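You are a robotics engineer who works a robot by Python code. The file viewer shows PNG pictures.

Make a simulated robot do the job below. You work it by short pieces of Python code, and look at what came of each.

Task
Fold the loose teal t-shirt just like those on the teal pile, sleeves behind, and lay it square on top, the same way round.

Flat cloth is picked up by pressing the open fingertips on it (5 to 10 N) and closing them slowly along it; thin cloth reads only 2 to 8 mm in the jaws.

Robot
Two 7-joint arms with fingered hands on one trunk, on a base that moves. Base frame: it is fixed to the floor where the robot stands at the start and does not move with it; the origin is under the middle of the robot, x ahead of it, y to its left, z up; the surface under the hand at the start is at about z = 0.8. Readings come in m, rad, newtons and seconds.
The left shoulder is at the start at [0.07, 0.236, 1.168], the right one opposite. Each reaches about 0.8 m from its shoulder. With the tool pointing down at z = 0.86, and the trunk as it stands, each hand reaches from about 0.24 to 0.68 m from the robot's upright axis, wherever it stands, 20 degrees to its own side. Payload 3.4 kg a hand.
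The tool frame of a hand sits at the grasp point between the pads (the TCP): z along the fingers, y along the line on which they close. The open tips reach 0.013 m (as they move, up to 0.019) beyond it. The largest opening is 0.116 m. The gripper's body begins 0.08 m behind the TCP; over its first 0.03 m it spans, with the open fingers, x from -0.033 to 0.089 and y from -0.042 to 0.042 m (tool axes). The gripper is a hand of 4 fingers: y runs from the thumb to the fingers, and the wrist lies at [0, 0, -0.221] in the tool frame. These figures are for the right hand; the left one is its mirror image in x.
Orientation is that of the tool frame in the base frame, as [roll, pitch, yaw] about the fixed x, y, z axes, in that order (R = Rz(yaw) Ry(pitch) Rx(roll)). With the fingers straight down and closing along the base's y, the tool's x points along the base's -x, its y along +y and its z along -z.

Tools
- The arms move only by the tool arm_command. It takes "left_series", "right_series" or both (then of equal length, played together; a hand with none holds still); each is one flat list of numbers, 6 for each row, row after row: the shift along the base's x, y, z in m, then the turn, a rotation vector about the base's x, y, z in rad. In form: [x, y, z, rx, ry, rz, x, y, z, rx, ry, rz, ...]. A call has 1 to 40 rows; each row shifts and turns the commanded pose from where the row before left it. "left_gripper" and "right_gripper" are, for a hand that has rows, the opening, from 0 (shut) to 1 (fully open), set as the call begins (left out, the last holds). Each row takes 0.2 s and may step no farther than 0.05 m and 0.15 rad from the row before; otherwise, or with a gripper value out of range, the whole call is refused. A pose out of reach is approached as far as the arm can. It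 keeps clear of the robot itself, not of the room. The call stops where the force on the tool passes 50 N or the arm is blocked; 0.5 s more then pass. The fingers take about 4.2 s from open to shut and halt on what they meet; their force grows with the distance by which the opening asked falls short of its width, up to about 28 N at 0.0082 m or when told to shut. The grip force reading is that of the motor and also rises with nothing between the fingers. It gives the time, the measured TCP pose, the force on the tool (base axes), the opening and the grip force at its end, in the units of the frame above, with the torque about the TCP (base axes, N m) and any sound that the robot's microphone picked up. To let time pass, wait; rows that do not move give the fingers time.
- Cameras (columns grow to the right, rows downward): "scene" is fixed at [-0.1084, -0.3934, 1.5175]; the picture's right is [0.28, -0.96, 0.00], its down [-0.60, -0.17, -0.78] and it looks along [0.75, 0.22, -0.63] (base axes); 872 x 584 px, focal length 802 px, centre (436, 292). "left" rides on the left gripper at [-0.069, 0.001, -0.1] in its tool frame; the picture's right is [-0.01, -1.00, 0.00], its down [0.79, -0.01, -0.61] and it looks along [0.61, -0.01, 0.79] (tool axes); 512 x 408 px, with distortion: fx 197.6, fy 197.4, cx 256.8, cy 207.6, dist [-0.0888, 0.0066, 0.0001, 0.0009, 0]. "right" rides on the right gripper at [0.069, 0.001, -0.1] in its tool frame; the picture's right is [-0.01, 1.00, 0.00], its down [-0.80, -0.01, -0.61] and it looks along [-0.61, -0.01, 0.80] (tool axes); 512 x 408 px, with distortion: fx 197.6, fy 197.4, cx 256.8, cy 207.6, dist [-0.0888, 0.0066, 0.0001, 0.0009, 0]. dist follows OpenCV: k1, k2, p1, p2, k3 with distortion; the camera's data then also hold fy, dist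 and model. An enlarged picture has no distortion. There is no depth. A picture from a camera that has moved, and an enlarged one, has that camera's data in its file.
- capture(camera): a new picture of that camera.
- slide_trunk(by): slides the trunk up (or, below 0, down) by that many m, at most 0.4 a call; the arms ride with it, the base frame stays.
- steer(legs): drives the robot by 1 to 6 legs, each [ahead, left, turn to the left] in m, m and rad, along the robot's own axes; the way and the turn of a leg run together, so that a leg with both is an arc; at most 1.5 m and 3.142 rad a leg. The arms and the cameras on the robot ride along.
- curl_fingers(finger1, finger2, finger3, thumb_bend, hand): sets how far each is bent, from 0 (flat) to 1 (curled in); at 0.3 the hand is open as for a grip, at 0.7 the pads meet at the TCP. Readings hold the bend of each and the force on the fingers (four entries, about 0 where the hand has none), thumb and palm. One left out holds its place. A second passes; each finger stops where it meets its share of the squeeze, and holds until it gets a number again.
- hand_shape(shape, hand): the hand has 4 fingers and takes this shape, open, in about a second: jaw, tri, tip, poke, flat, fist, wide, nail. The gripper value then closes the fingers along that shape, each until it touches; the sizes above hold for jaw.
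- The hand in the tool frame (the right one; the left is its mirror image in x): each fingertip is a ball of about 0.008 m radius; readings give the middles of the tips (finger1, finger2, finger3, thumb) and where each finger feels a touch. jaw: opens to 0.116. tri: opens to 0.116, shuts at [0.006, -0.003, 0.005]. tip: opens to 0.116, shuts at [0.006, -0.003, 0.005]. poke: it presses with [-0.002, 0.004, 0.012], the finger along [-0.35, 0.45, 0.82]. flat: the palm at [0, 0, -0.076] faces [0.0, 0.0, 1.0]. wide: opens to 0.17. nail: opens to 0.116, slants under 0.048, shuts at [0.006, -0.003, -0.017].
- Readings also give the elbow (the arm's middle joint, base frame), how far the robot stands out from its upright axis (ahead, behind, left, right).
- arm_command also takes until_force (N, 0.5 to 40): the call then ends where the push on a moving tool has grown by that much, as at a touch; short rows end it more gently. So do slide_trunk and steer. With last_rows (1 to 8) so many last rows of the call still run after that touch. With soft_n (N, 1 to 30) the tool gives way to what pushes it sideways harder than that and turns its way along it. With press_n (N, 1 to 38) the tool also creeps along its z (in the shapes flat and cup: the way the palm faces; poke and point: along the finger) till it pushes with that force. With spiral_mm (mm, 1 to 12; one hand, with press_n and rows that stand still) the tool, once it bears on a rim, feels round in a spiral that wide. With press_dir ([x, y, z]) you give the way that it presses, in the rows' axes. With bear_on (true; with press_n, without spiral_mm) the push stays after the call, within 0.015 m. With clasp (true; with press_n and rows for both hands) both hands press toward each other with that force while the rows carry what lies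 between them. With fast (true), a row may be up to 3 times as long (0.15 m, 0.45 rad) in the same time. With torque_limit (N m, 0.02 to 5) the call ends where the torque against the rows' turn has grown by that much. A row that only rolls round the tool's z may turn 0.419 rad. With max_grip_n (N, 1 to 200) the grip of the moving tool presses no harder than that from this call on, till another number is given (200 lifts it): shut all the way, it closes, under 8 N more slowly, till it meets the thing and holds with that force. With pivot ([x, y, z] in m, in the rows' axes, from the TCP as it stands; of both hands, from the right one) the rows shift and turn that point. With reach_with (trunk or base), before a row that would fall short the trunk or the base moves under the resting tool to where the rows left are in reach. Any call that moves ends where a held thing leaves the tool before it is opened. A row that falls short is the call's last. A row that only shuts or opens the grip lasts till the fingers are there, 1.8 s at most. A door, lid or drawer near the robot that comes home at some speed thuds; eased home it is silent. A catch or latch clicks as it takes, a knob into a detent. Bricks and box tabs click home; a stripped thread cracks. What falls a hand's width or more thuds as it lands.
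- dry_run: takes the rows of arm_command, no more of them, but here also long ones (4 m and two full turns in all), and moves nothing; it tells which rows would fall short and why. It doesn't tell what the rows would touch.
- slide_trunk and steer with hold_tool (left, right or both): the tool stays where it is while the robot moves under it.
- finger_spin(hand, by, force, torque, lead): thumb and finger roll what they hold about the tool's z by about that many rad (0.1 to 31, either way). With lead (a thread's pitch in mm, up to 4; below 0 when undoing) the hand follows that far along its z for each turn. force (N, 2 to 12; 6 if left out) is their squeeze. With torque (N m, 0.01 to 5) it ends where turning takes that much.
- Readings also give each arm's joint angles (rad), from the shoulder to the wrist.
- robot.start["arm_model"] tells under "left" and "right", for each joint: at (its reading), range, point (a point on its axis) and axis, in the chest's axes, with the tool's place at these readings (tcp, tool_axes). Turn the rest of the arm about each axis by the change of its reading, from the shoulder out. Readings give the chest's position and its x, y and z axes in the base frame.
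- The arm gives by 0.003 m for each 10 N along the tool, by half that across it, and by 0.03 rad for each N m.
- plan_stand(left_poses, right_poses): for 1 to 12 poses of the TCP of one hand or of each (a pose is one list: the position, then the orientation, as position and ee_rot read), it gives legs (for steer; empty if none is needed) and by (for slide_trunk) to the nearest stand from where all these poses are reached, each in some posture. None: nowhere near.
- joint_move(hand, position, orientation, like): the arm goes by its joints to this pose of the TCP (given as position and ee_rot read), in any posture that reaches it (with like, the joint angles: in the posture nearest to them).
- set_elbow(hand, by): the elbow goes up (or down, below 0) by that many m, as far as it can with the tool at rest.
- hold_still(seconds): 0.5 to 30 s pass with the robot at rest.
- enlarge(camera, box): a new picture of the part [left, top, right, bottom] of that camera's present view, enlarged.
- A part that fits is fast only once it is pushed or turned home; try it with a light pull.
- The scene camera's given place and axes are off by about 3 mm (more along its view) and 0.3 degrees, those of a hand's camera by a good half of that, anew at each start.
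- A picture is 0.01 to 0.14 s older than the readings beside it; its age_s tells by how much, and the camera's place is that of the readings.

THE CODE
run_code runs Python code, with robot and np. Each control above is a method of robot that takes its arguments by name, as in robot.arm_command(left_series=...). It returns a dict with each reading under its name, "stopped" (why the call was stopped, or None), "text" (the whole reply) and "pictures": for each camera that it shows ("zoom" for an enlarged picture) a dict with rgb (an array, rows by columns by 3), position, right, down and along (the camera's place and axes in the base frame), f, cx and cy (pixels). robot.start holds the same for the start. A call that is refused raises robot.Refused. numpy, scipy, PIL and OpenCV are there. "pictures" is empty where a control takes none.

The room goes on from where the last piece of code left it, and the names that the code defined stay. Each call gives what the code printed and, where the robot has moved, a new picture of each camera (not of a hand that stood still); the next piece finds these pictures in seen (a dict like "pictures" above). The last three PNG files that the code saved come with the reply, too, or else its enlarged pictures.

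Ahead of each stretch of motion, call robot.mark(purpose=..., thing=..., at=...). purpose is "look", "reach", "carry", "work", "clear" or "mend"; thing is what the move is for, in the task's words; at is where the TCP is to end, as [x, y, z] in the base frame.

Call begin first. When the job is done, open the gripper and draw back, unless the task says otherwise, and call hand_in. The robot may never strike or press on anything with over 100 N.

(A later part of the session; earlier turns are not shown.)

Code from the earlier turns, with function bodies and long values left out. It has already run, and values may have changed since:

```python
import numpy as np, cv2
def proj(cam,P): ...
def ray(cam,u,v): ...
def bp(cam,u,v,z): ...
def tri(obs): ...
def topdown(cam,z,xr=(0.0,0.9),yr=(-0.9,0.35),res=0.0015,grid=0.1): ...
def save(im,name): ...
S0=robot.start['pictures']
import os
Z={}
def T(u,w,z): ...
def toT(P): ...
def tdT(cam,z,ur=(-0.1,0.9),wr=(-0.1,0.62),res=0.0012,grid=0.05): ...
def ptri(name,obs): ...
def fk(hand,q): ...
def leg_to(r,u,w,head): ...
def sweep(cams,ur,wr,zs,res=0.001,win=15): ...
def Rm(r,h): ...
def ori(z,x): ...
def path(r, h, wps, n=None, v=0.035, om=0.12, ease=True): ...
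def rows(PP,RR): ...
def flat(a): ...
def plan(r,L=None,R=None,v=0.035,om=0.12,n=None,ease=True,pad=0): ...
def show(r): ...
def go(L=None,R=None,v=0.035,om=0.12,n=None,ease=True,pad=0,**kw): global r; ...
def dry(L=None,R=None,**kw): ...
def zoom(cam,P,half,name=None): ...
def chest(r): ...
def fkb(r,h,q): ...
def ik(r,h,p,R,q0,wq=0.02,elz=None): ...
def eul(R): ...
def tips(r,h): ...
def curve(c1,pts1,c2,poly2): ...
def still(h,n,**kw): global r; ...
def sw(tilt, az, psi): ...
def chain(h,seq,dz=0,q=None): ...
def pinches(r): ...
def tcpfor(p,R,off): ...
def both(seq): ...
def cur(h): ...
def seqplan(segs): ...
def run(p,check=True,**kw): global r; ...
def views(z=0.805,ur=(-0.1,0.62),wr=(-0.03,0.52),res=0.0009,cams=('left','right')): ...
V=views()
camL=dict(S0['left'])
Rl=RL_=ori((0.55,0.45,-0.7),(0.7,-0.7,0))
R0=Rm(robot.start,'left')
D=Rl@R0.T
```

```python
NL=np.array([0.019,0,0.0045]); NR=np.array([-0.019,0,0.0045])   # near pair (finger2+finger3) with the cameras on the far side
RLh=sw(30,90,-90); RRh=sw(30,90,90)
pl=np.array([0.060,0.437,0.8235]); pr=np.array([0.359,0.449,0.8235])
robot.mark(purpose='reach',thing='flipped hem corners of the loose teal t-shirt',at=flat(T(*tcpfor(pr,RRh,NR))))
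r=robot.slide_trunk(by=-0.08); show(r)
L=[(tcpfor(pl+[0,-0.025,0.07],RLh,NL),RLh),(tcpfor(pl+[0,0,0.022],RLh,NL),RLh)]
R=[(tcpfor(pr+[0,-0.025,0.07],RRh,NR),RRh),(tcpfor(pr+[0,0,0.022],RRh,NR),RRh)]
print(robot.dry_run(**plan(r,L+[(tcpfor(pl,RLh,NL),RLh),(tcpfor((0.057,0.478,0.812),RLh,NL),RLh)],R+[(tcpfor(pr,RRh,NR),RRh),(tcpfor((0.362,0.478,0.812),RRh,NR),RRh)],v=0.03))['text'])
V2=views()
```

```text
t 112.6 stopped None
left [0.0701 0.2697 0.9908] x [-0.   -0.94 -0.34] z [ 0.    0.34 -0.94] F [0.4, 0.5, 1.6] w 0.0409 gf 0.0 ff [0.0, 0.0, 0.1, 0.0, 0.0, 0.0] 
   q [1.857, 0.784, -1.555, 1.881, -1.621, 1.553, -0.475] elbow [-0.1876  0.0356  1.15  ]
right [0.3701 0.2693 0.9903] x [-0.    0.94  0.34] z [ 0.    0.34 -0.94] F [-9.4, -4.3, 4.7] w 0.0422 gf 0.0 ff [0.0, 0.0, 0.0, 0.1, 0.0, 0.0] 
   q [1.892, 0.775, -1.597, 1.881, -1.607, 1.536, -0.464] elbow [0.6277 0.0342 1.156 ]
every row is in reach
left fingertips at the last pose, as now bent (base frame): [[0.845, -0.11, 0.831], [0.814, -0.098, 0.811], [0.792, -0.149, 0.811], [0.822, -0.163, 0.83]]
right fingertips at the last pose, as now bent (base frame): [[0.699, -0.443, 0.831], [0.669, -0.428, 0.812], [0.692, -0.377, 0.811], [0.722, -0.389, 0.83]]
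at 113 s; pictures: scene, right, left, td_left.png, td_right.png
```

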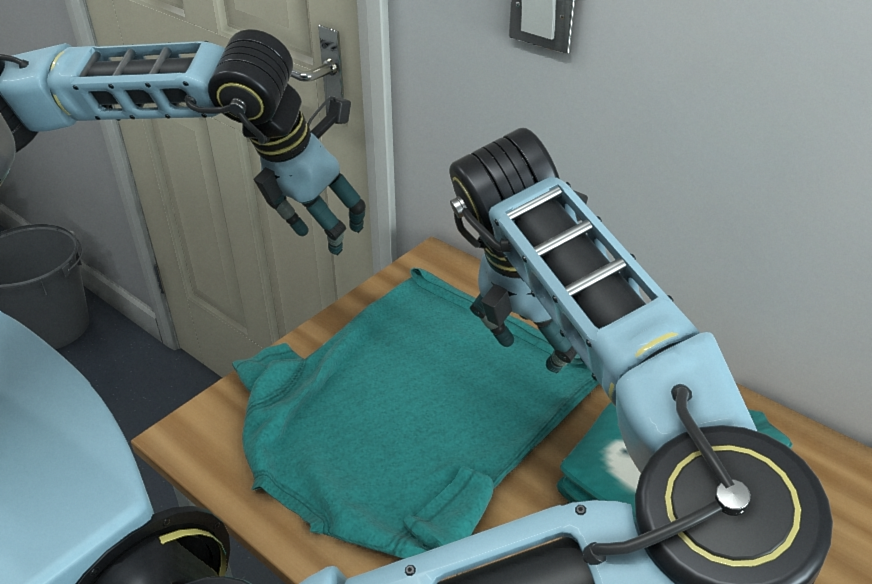

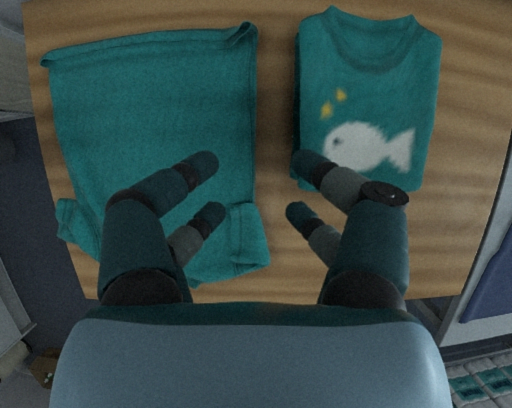

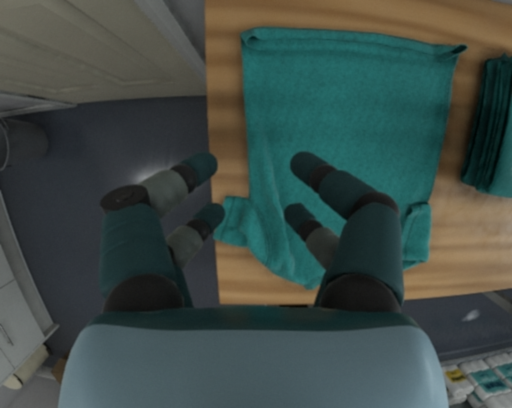

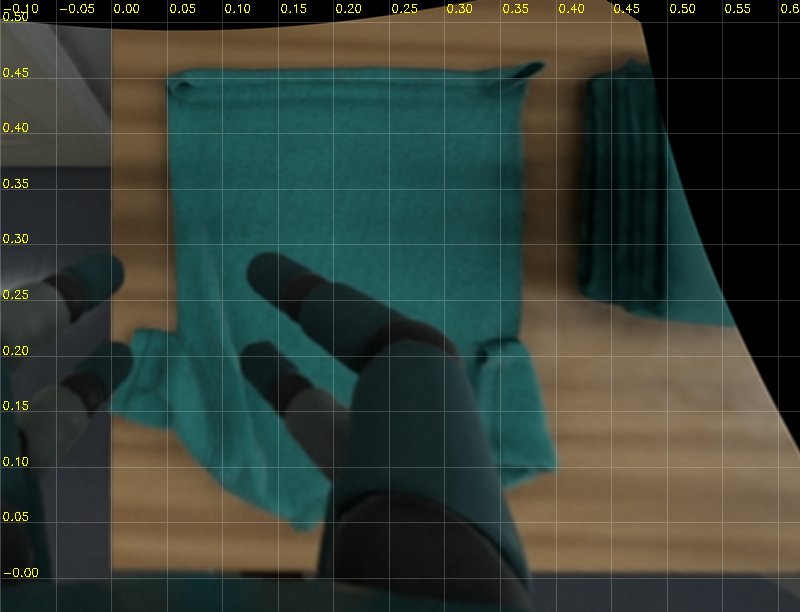

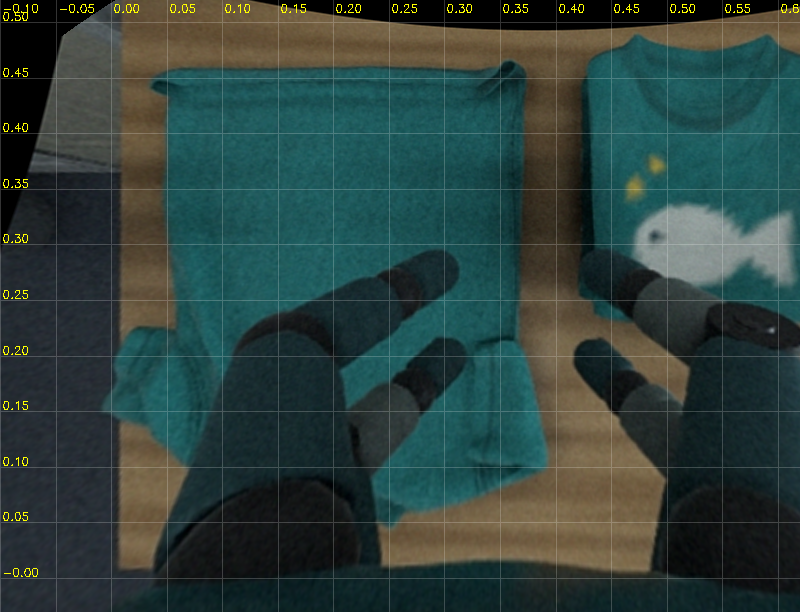

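```python
Z['rs_r2']=robot.enlarge(camera='right', box=[170,190,300,295])['pictures']['zoom']
Z['rs_s2']=robot.enlarge(camera='scene', box=[295,440,515,584])['pictures']['zoom']
Z['rs_l2']=robot.enlarge(camera='left', box=[360,185,470,280])['pictures']['zoom']
Z['all_s']=robot.capture(camera='scene')['pictures']['scene']
L=[(tcpfor(pl+[0,-0.03,0.075],RLh,NL),RLh),(tcpfor(pl+[0,-0.003,0.025],RLh,NL),RLh),(tcpfor(pl,RLh,NL),RLh)]
R=[(tcpfor(pr+[0,-0.03,0.075],RRh,NR),RRh),(tcpfor(pr+[0,-0.003,0.025],RRh,NR),RRh),(tcpfor(pr,RRh,NR),RRh)]
run(plan(r,L,R,v=0.026),left_gripper=0.25,right_gripper=0.25)
print(tips(r,'left'),tips(r,'right'))
```

```text
rows 13
t 115.8 stopped None
left [0.0597 0.4514 0.8359] x [ 0.   -0.87 -0.5 ] z [-0.    0.5  -0.87] F [0.3, 1.4, 1.2] w 0.0279 gf 0.1 ff [0.0, 0.1, 0.0, 0.1, 0.1, 0.2] 
   q [1.518, 0.457, -1.679, 1.148, -1.939, 1.045, -0.747] elbow [-0.1102  0.0881  1.072 ]
right [0.3587 0.464  0.8364] x [0.   0.87 0.5 ] z [ 0.    0.5  -0.87] F [-10.2, -4.0, 4.8] w 0.0288 gf 0.1 ff [0.0, 0.0, 0.0, 0.0, 0.0, 0.0] 
   q [1.532, 0.347, -1.712, 1.023, -1.901, 1.026, -0.764] elbow [0.5238 0.0967 1.074 ]
["left joints allow a turn about the tool's z of: [2.269, -3.84]", "right joints allow a turn about the tool's z of: [3.84, -2.094]"]
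[[0.0379 0.4707 0.841 ]
 [0.0378 0.4373 0.8214]
 [0.0812 0.4369 0.8224]
 [0.0819 0.4703 0.841 ]] [[0.3807 0.4833 0.8416]
 [0.3806 0.4497 0.8224]
 [0.3369 0.4487 0.8233]
 [0.3357 0.4829 0.8417]]
at 116 s; pictures: scene, right, left, 192_zoom.png, 193_zoom.png, 194_zoom.png
```

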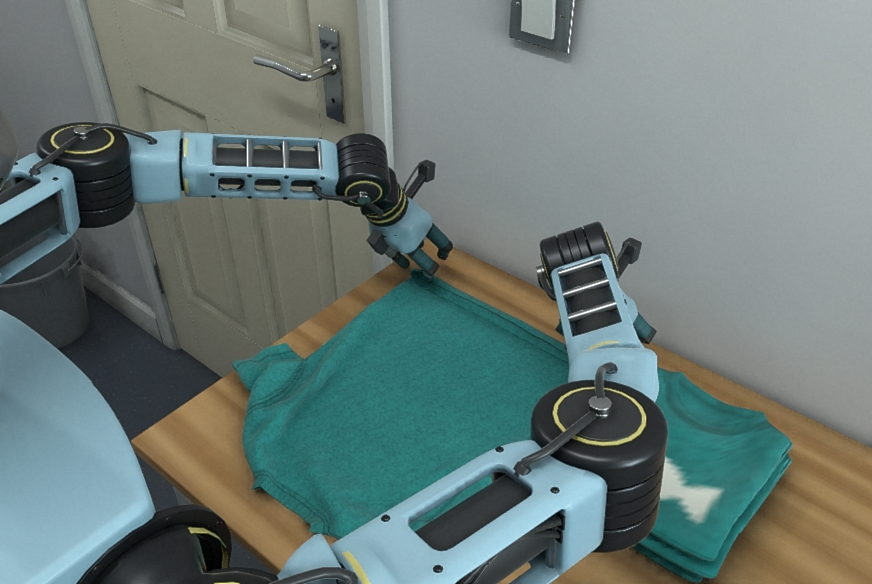

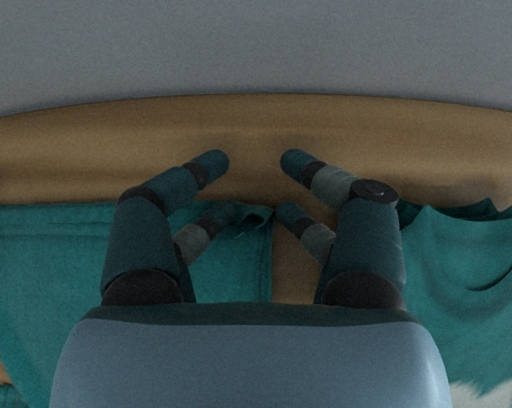

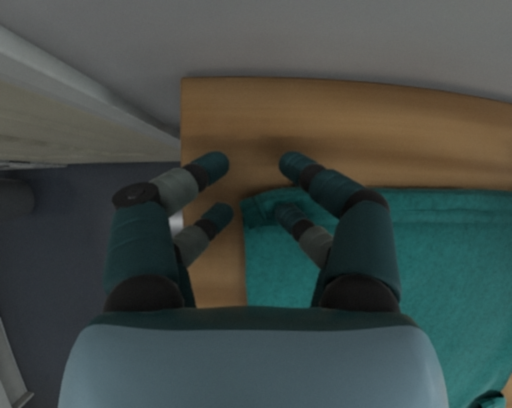

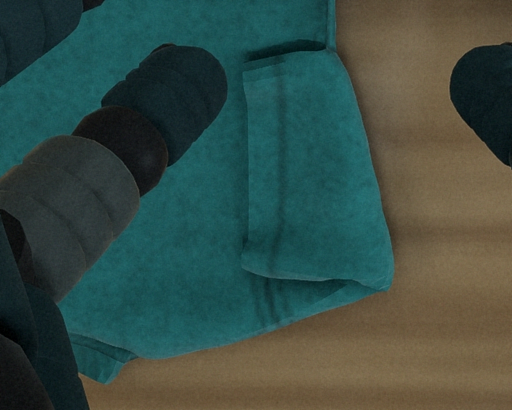

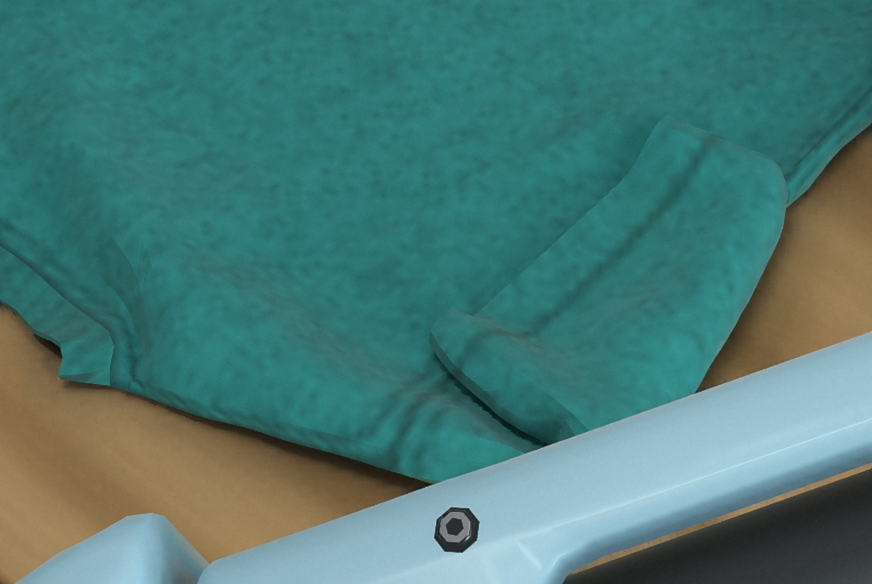

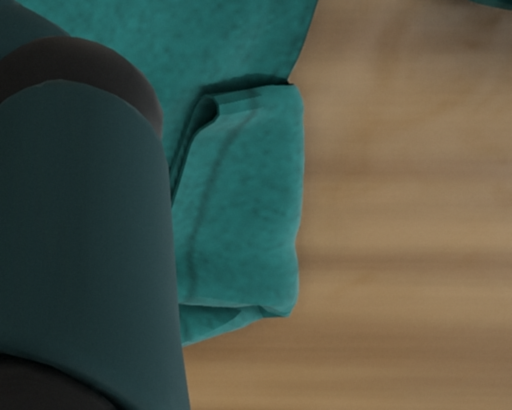

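```python
still(['left','right'],6,left_gripper=0.0,right_gripper=0.0)
zoom('left',pl,60); zoom('right',pr,60); zoom('scene',pl,50)
```

```text
t 118.2 stopped None
left [0.0597 0.4512 0.8357] x [ 0.   -0.87 -0.5 ] z [ 0.    0.5  -0.87] F [0.5, 0.9, 0.5] w 0.0 gf 28.3 ff [0.0, 0.1, 0.0, 0.0, 0.0, 0.0] 
   q [1.518, 0.457, -1.679, 1.148, -1.939, 1.045, -0.747] elbow [-0.1102  0.0881  1.072 ]
right [0.3586 0.4641 0.8365] x [0.   0.87 0.5 ] z [ 0.    0.5  -0.87] F [-10.0, -4.3, 4.2] w 0.0 gf 28.1 ff [0.0, 0.0, 0.0, 0.1, 0.0, 0.0] 
   q [1.532, 0.347, -1.71, 1.023, -1.901, 1.026, -0.763] elbow [0.5229 0.0963 1.074 ]
["left joints allow a turn about the tool's z of: [2.269, -3.84]", "right joints allow a turn about the tool's z of: [3.84, -2.094]"]
at 119 s; pictures: scene, right, left, 201_zoom.png, 203_zoom.png, 205_zoom.png
```

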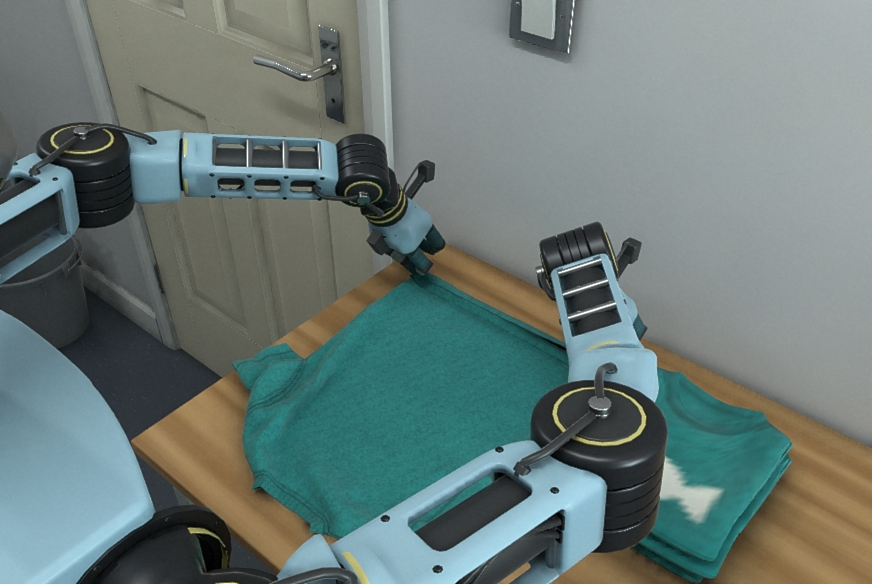

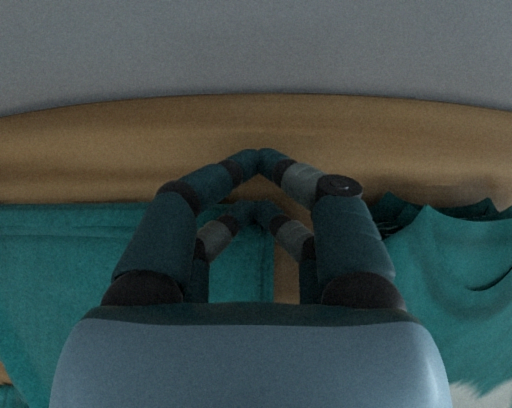

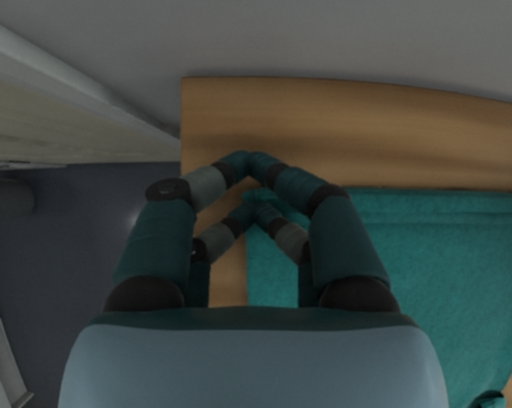

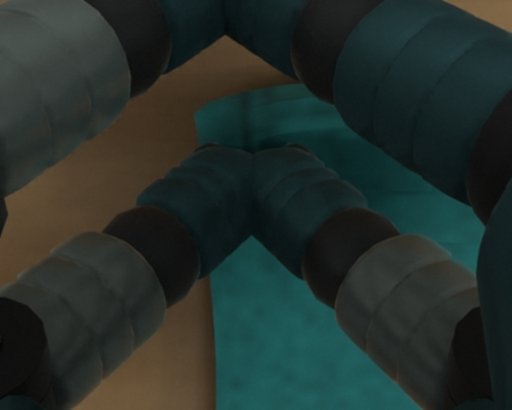

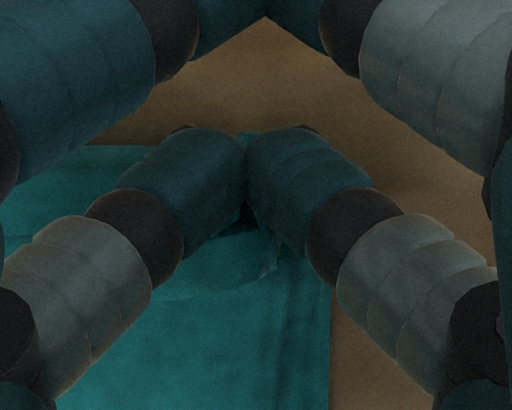

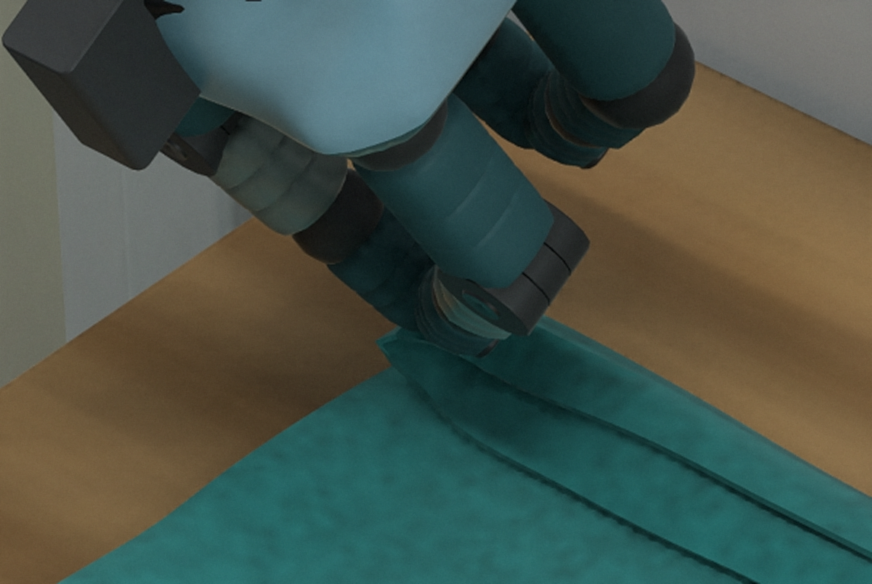

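```python
robot.mark(purpose='work',thing='flipped hem of the loose teal t-shirt: smooth it out',at=flat(T(*tcpfor((0.361,0.478,0.813),RRh,NR))))
L=[(tcpfor((0.059,0.447,0.818),RLh,NL),RLh),(tcpfor((0.058,0.478,0.813),RLh,NL),RLh)]
R=[(tcpfor((0.359,0.456,0.818),RRh,NR),RRh),(tcpfor((0.361,0.478,0.813),RRh,NR),RRh)]
run(plan(r,L,R,v=0.008))
zoom('left',(0.08,0.46,0.81),110); zoom('right',(0.34,0.46,0.81),110); zoom('scene',(0.12,0.45,0.81),90)
```

```text
rows 8
t 120.8 stopped None
left [0.0584 0.4932 0.826 ] x [ 0.   -0.86 -0.5 ] z [ 0.    0.5  -0.86] F [-0.1, 1.3, -0.2] w 0.0 gf 28.2 ff [0.0, 0.0, 0.1, 0.0, 0.0, 0.0] 
   q [1.473, 0.274, -1.641, 0.771, -1.862, 0.979, -0.958] elbow [-0.0617  0.0996  1.06  ]
right [0.3609 0.4928 0.8262] x [0.   0.87 0.5 ] z [-0.    0.5  -0.87] F [-10.3, -3.1, 4.4] w 0.0 gf 28.3 ff [0.0, 0.1, 0.1, 0.0, 0.1, 0.0] 
   q [1.487, 0.201, -1.676, 0.712, -1.833, 0.983, -0.948] elbow [0.4842 0.1023 1.063 ]
["left joints allow a turn about the tool's z of: [1.92, -4.014]", "right joints allow a turn about the tool's z of: [4.014, -1.92]"]
at 121 s; pictures: scene, right, left, 210_zoom.png, 212_zoom.png, 214_zoom.png
```

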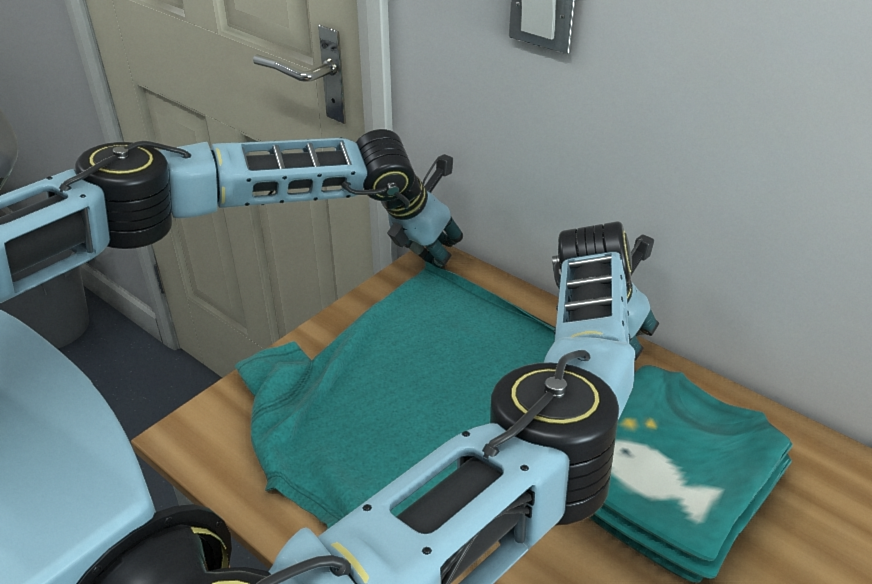

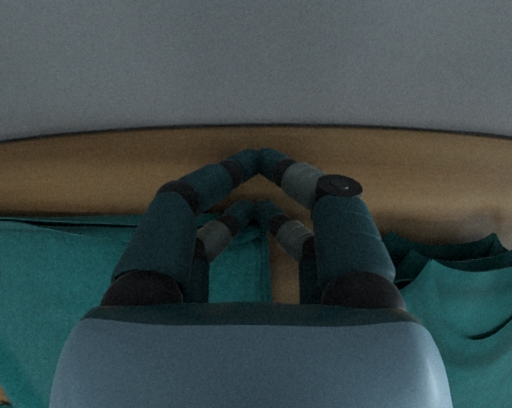

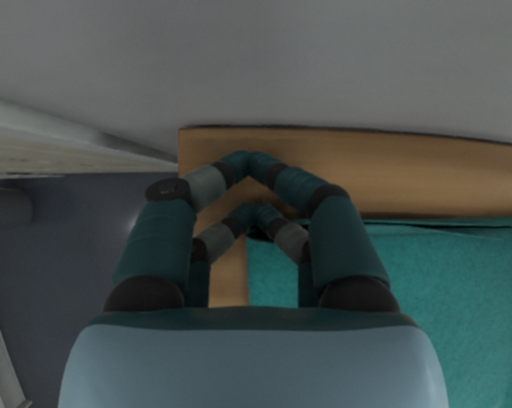

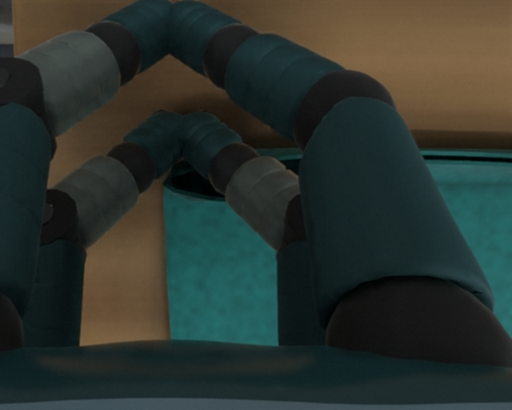

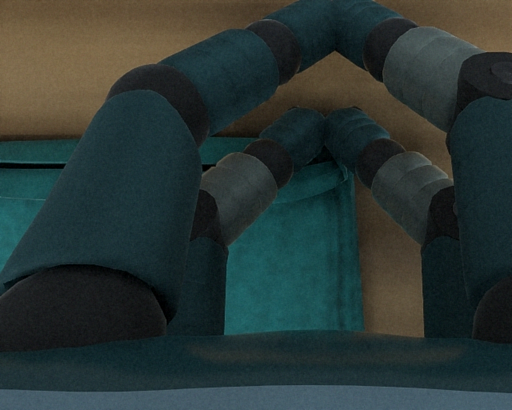

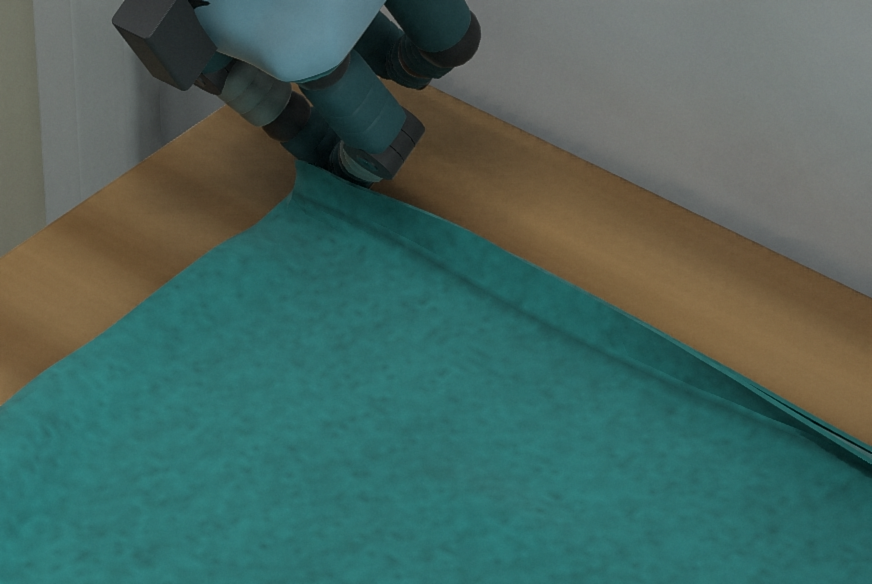

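```python
L=[(tcpfor((0.057,0.484,0.8075),RLh,NL),RLh)]
R=[(tcpfor((0.362,0.484,0.8075),RRh,NR),RRh)]
run(plan(r,L,R,n=3))
zoom('left',(0.08,0.46,0.81),110); zoom('right',(0.34,0.46,0.81),110); zoom('scene',(0.18,0.45,0.81),130)
```

```text
rows 3
t 124.6 stopped None
left [0.0567 0.4963 0.8245] x [ 0.   -0.87 -0.5 ] z [-0.    0.5  -0.87] F [-1.3, 0.4, 4.9] w 0.0 gf 28.1 ff [0.1, 0.1, 0.1, 0.0, 0.0, 0.1] 
   q [1.463, 0.222, -1.63, 0.668, -1.841, 0.974, -1.019] elbow [-0.0472  0.1016  1.058 ]
right [0.3619 0.4962 0.825 ] x [0.   0.87 0.5 ] z [-0.    0.5  -0.87] F [-12.5, -1.4, 13.5] w 0.0 gf 28.2 ff [0.1, 2.8, 8.1, 0.0, 0.1, 0.0] 
   q [1.471, 0.152, -1.66, 0.611, -1.81, 0.972, -1.011] elbow [0.4708 0.1029 1.059 ]
["left joints allow a turn about the tool's z of: [1.92, -4.014]", "right joints allow a turn about the tool's z of: [4.014, -1.92]"]
at 125 s; pictures: scene, left, 219_zoom.png, 221_zoom.png, 223_zoom.png
```

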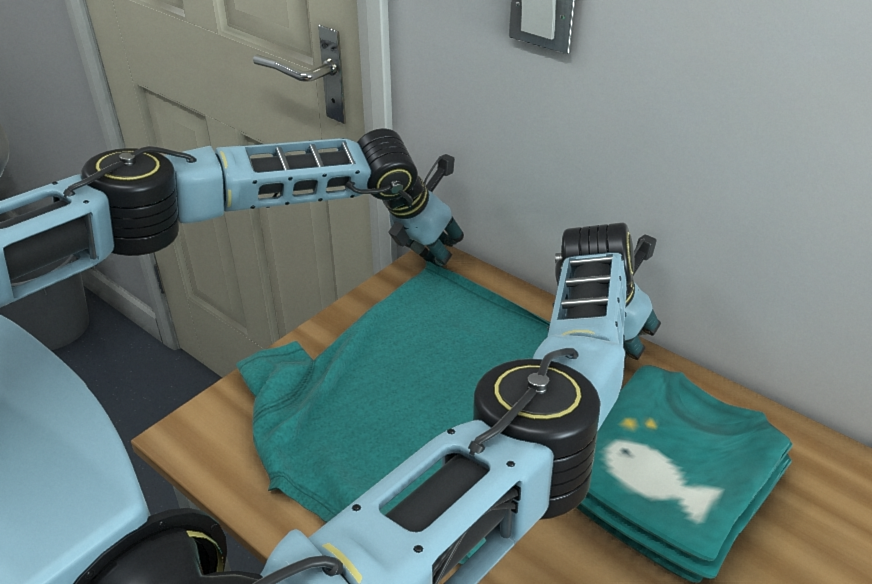

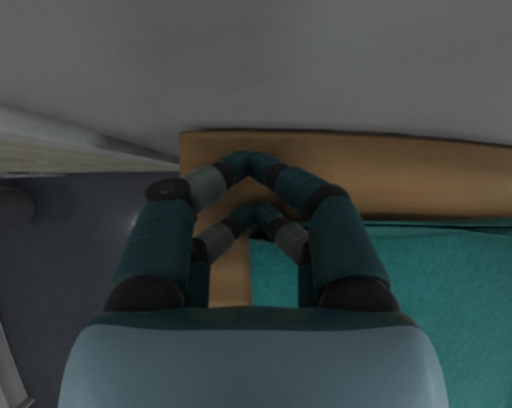

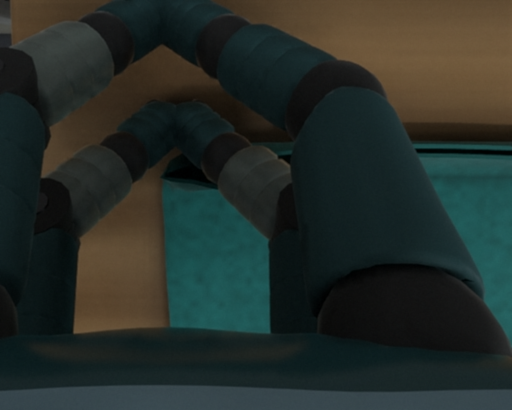

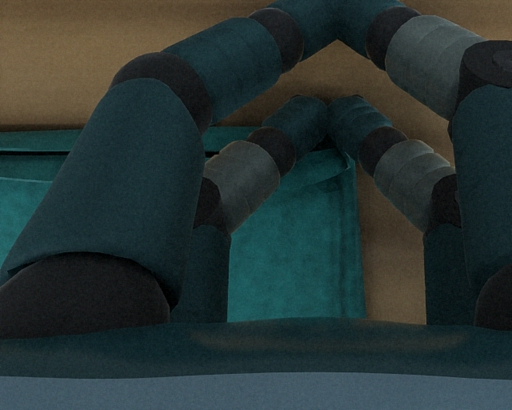

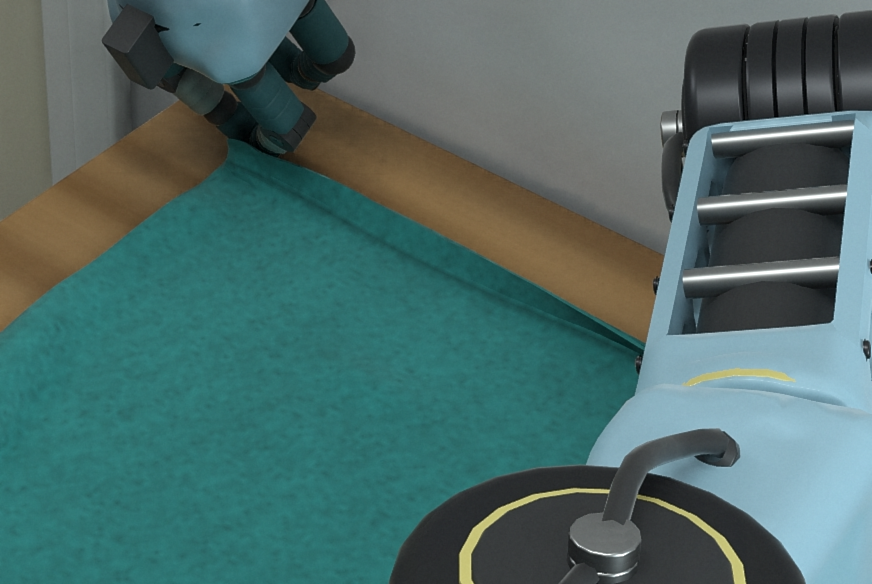

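```python
l,rt=cur('left'),cur('right')
p=seqplan([dict(L=[(l+[0,0,0.003],None)],R=[(rt+[0,0,0.003],None)],n=3,ease=False),
           dict(L=[(l+[0,0.0,0.035],None),(l+[0.02,-0.05,0.06],None)],R=[(rt+[0,0,0.035],None),(rt+[-0.03,-0.05,0.06],None)],v=0.02)])
robot.mark(purpose='clear',thing='hem of the loose teal t-shirt',at=flat(T(*(rt+[-0.03,-0.05,0.06]))))
run(p,left_gripper=0.2,right_gripper=0.2)
zoom('scene',(0.18,0.45,0.81),130,'h_s'); V3=views(z=0.806,ur=(-0.02,0.46),wr=(0.3,0.56),res=0.0006)
```

```text
rows 10
t 127.6 stopped None
left [0.0769 0.4479 0.8818] x [ 0.   -0.87 -0.5 ] z [-0.01  0.5  -0.87] F [1.0, 0.3, -0.2] w 0.0245 gf 0.1 ff [0.0, 0.1, 0.0, 0.0, 0.1, 0.1] 
   q [1.593, 0.438, -1.653, 1.182, -1.913, 1.14, -0.731] elbow [-0.1056  0.0901  1.092 ]
right [0.3328 0.448  0.8805] x [0.   0.87 0.5 ] z [ 0.    0.5  -0.87] F [-9.4, -3.8, 4.8] w 0.0242 gf 0.1 ff [0.0, 0.0, 0.0, 0.0, 0.0, 0.1] 
   q [1.613, 0.349, -1.691, 1.131, -1.892, 1.129, -0.688] elbow [0.5238 0.0967 1.096 ]
["left joints allow a turn about the tool's z of: [2.269, -3.84]", "right joints allow a turn about the tool's z of: [3.84, -2.269]"]
at 128 s; pictures: scene, right, left, td_left.png, td_right.png
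```

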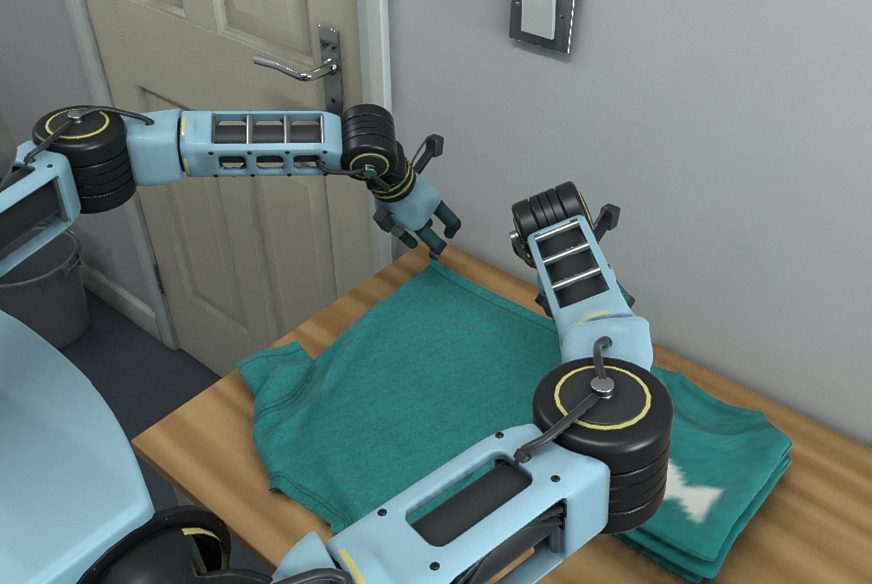

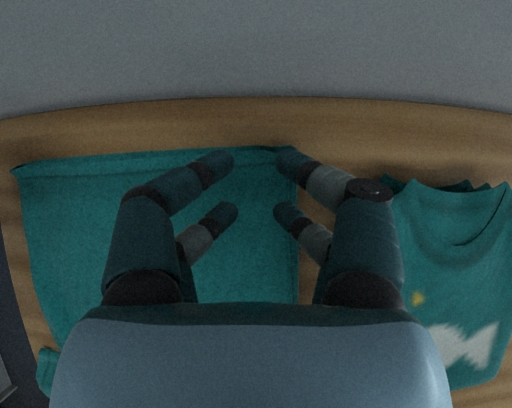

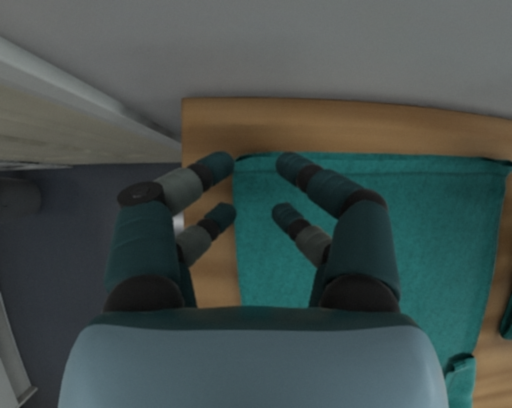

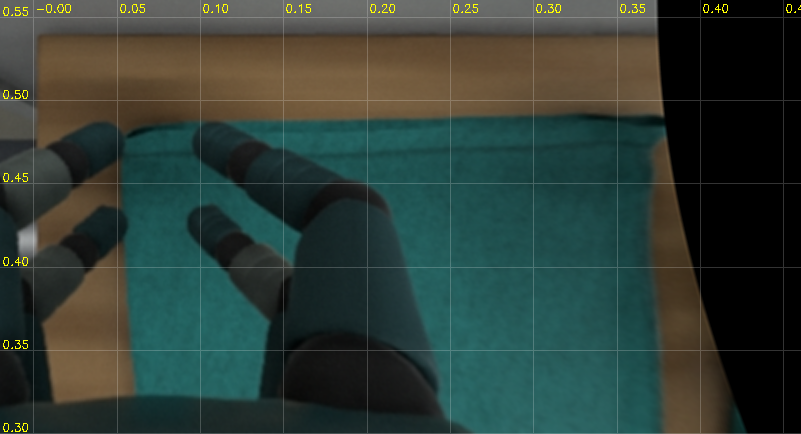

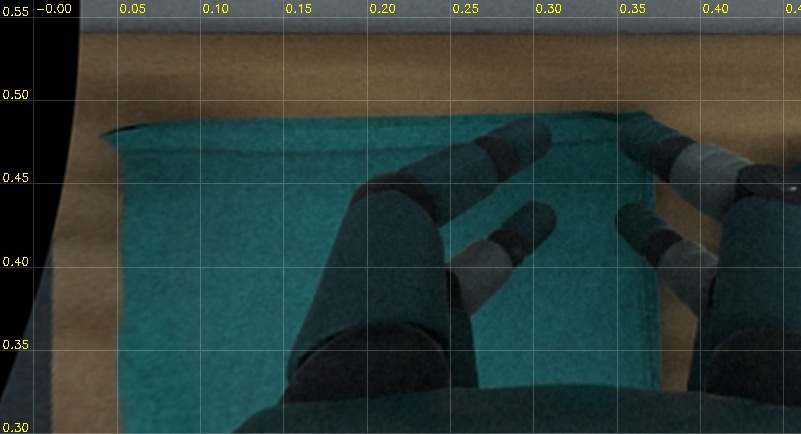

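```python
ptri('R fold pt',[(Z['rs_r2'],388,290),(Z['rs_l2'],288,316)])
ptri('R cuff top',[(Z['rs_r2'],243,262),(Z['rs_s2'],432,333)])
ptri('R cuff low',[(Z['rs_r2'],246,65),(Z['rs_s2'],665,118),(Z['rs_l2'],205,98)])
ptri('R armpit',[(Z['rs_r2'],334,49),(Z['rs_l2'],289,81)])
ptri('R collar',[(Z['rs_r2'],106,383),(Z['rs_s2'],60,377)])
ptri('R shoulder seam',[(Z['rs_r2'],268,331),(Z['rs_s2'],375,465)])
z=zoom('scene',(0.1,0.17,0.81),140,'ls_s3')
save(tdT(z,0.808,(-0.06,0.3),(0.0,0.32),0.0005,0.02),'a.png')
save(tdT(Z['all_s'],0.808,(-0.06,0.46),(0.0,0.52),0.0007,0.05),'b.png')
```

```text
R fold pt base [ 0.3246 -0.2766  0.8155] table [0.39   0.1019 0.8155] [array([0.1, 0.4]), array([-0.1, -0.4])]
R cuff top base [ 0.3633 -0.2216  0.8124] table [0.3241 0.1152 0.8124] [array([-0.6,  0.3]), array([1.1, 0.6])]
R cuff low base [ 0.447  -0.2627  0.8126] table [0.3281 0.2085 0.8126] [array([-4.9,  1. ]), array([1.9, 5.3]), array([ 3.6, -1.6])]
R armpit base [ 0.4362 -0.3002  0.8065] table [0.3668 0.2137 0.8065] [array([0.1, 0. ]), array([-0. , -0.1])]
R collar base [ 0.3277 -0.1299  0.8069] table [0.2545 0.0458 0.8069] [array([ 2.4, -0.9]), array([-3.2, -2.9])]
R shoulder seam base [ 0.3241 -0.2171  0.81  ] table [0.3358 0.0776 0.81  ] [array([ 3.8, -1.6]), array([-6.3, -3.8])]
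at 128 s; pictures: a.png, b.png
```

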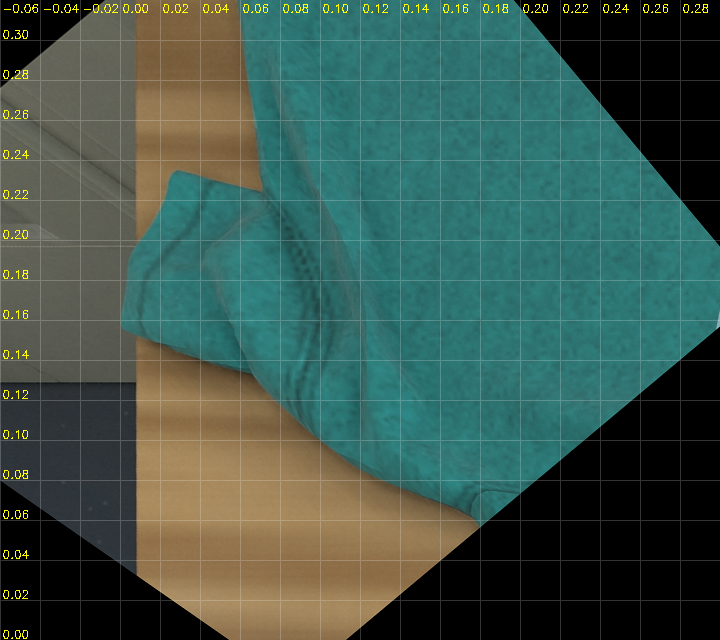

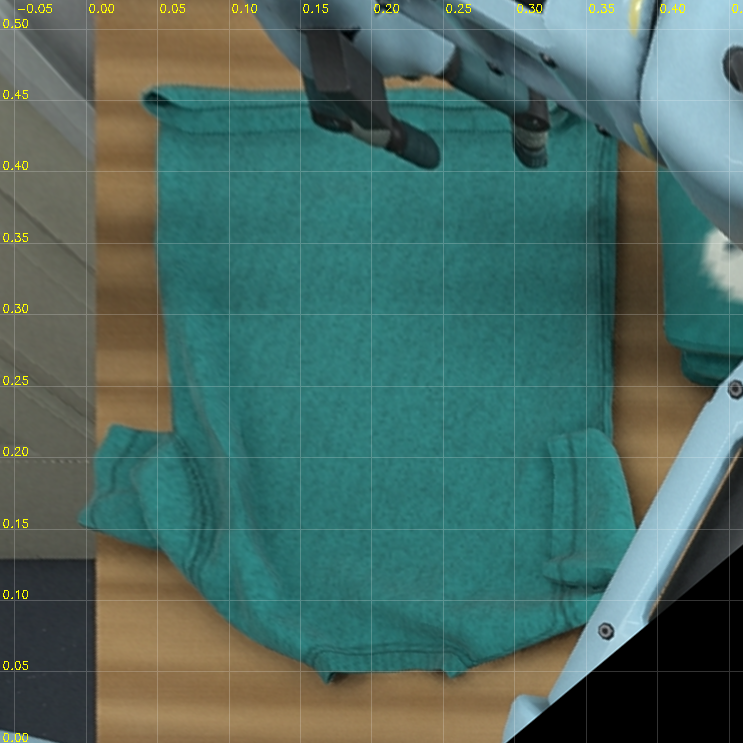

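```python
RLf=sw(32,90,-90); RRs=sw(48,180,180)
hl=np.array([0.058,0.463,0.809]); cl=np.array([0.022,0.160,0.809])
def PL(p,R=None): R=RLf if R is None else R; return (tcpfor(p,R,NL),R)
def PR(p,R=None): R=RRs if R is None else R; return (tcpfor(p,R,NR),R)
app=dict(L=[PL(hl+[0,-0.005,0.035])],R=[((0.27,0.33,0.93),sw(35,130,125)),((0.14,0.2,0.93),sw(45,170,170)),PR(cl+[0.012,0,0.05])],v=0.035)
dn=dict(L=[PL(hl)],R=[PR(cl)],v=0.02)
foldL=dict(L=[PL((0.062,0.463,0.828)),PL((0.09,0.463,0.85)),PL((0.128,0.463,0.858)),PL((0.155,0.463,0.85)),PL((0.172,0.463,0.836)),PL((0.178,0.463,0.824))],
           R=[PR((0.018,0.153,0.865)),PR((0.07,0.148,0.922)),PR((0.13,0.148,0.935)),PR((0.20,0.148,0.905)),PR((0.245,0.148,0.857)),PR((0.262,0.148,0.83))],v=0.03)
p=seqplan([app,dn,foldL]); print(len(p['left_series'])//6); print(robot.dry_run(**p)['text'])
```

```text
39
every row is in reach
left fingertips at the last pose, as now bent (base frame): [[0.778, -0.223, 0.843], [0.749, -0.209, 0.823], [0.732, -0.246, 0.823], [0.761, -0.259, 0.844]]
right fingertips at the last pose, as now bent (base frame): [[0.447, -0.162, 0.858], [0.437, -0.186, 0.831], [0.4, -0.169, 0.83], [0.41, -0.147, 0.859]]
at 128 s; pictures: scene
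```

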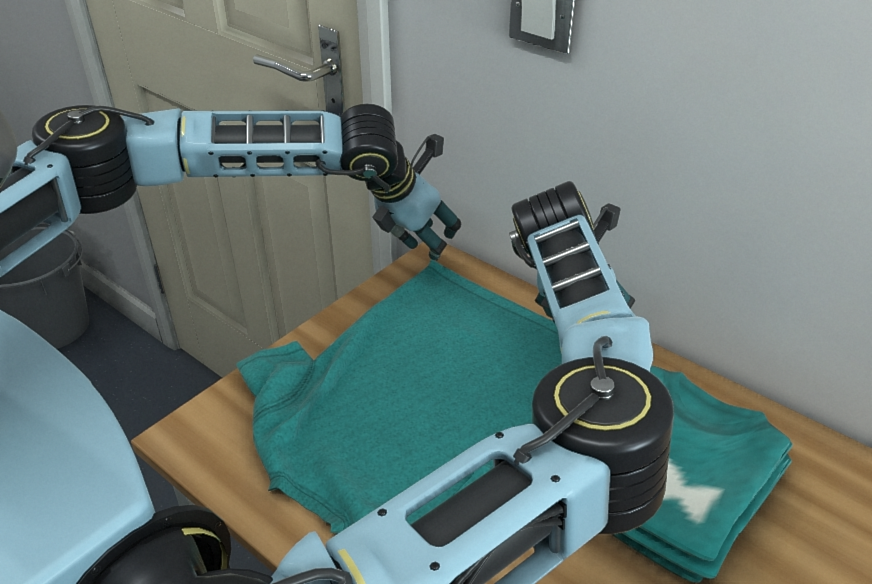

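```python
RRs=sw(54,180,180)
app=dict(L=[PL(hl+[0,-0.005,0.035])],R=[((0.27,0.33,0.93),sw(37,130,125)),((0.15,0.2,0.925),sw(50,170,170)),PR(cl+[0.018,0,0.048])],v=0.035)
robot.mark(purpose='reach',thing='left sleeve and left hem corner of the loose teal t-shirt',at=flat(T(*PR(cl)[0])))
run(seqplan([app]),left_gripper=0.2,right_gripper=0.26)
zoom('right',(0.03,0.17,0.81),120,'c1_r'); zoom('left',(0.06,0.46,0.81),80,'c1_l'); zoom('scene',(0.04,0.17,0.83),120,'c1_s')
```

```text
rows 20
t 132.7 stopped None
left [0.0575 0.4718 0.8581] x [-0.   -0.85 -0.53] z [ 0.    0.53 -0.85] F [0.3, 0.3, 0.7] w 0.0245 gf 0.0 ff [0.0, 0.0, 0.0, 0.1, 0.0, 0.0] 
   q [1.552, 0.415, -1.674, 1.052, -1.904, 1.03, -0.817] elbow [-0.0997  0.0916  1.079 ]
right [0.0323 0.1595 0.8754] x [-0.59 -0.    0.81] z [-0.81 -0.01 -0.59] F [-6.1, -2.8, 2.3] w 0.0304 gf 0.1 ff [0.0, 0.1, 0.0, 0.0, 0.0, 0.0] 
   q [1.37, 0.295, -1.611, 1.738, -1.595, 0.574, -1.798] elbow [0.5093 0.0947 1.033 ]
["left joints allow a turn about the tool's z of: [2.094, -4.014]", "right joints allow a turn about the tool's z of: [4.712, -1.047]"]
at 133 s; pictures: scene, right, left, 239_zoom.png, 241_zoom.png, 243_zoom.png
```

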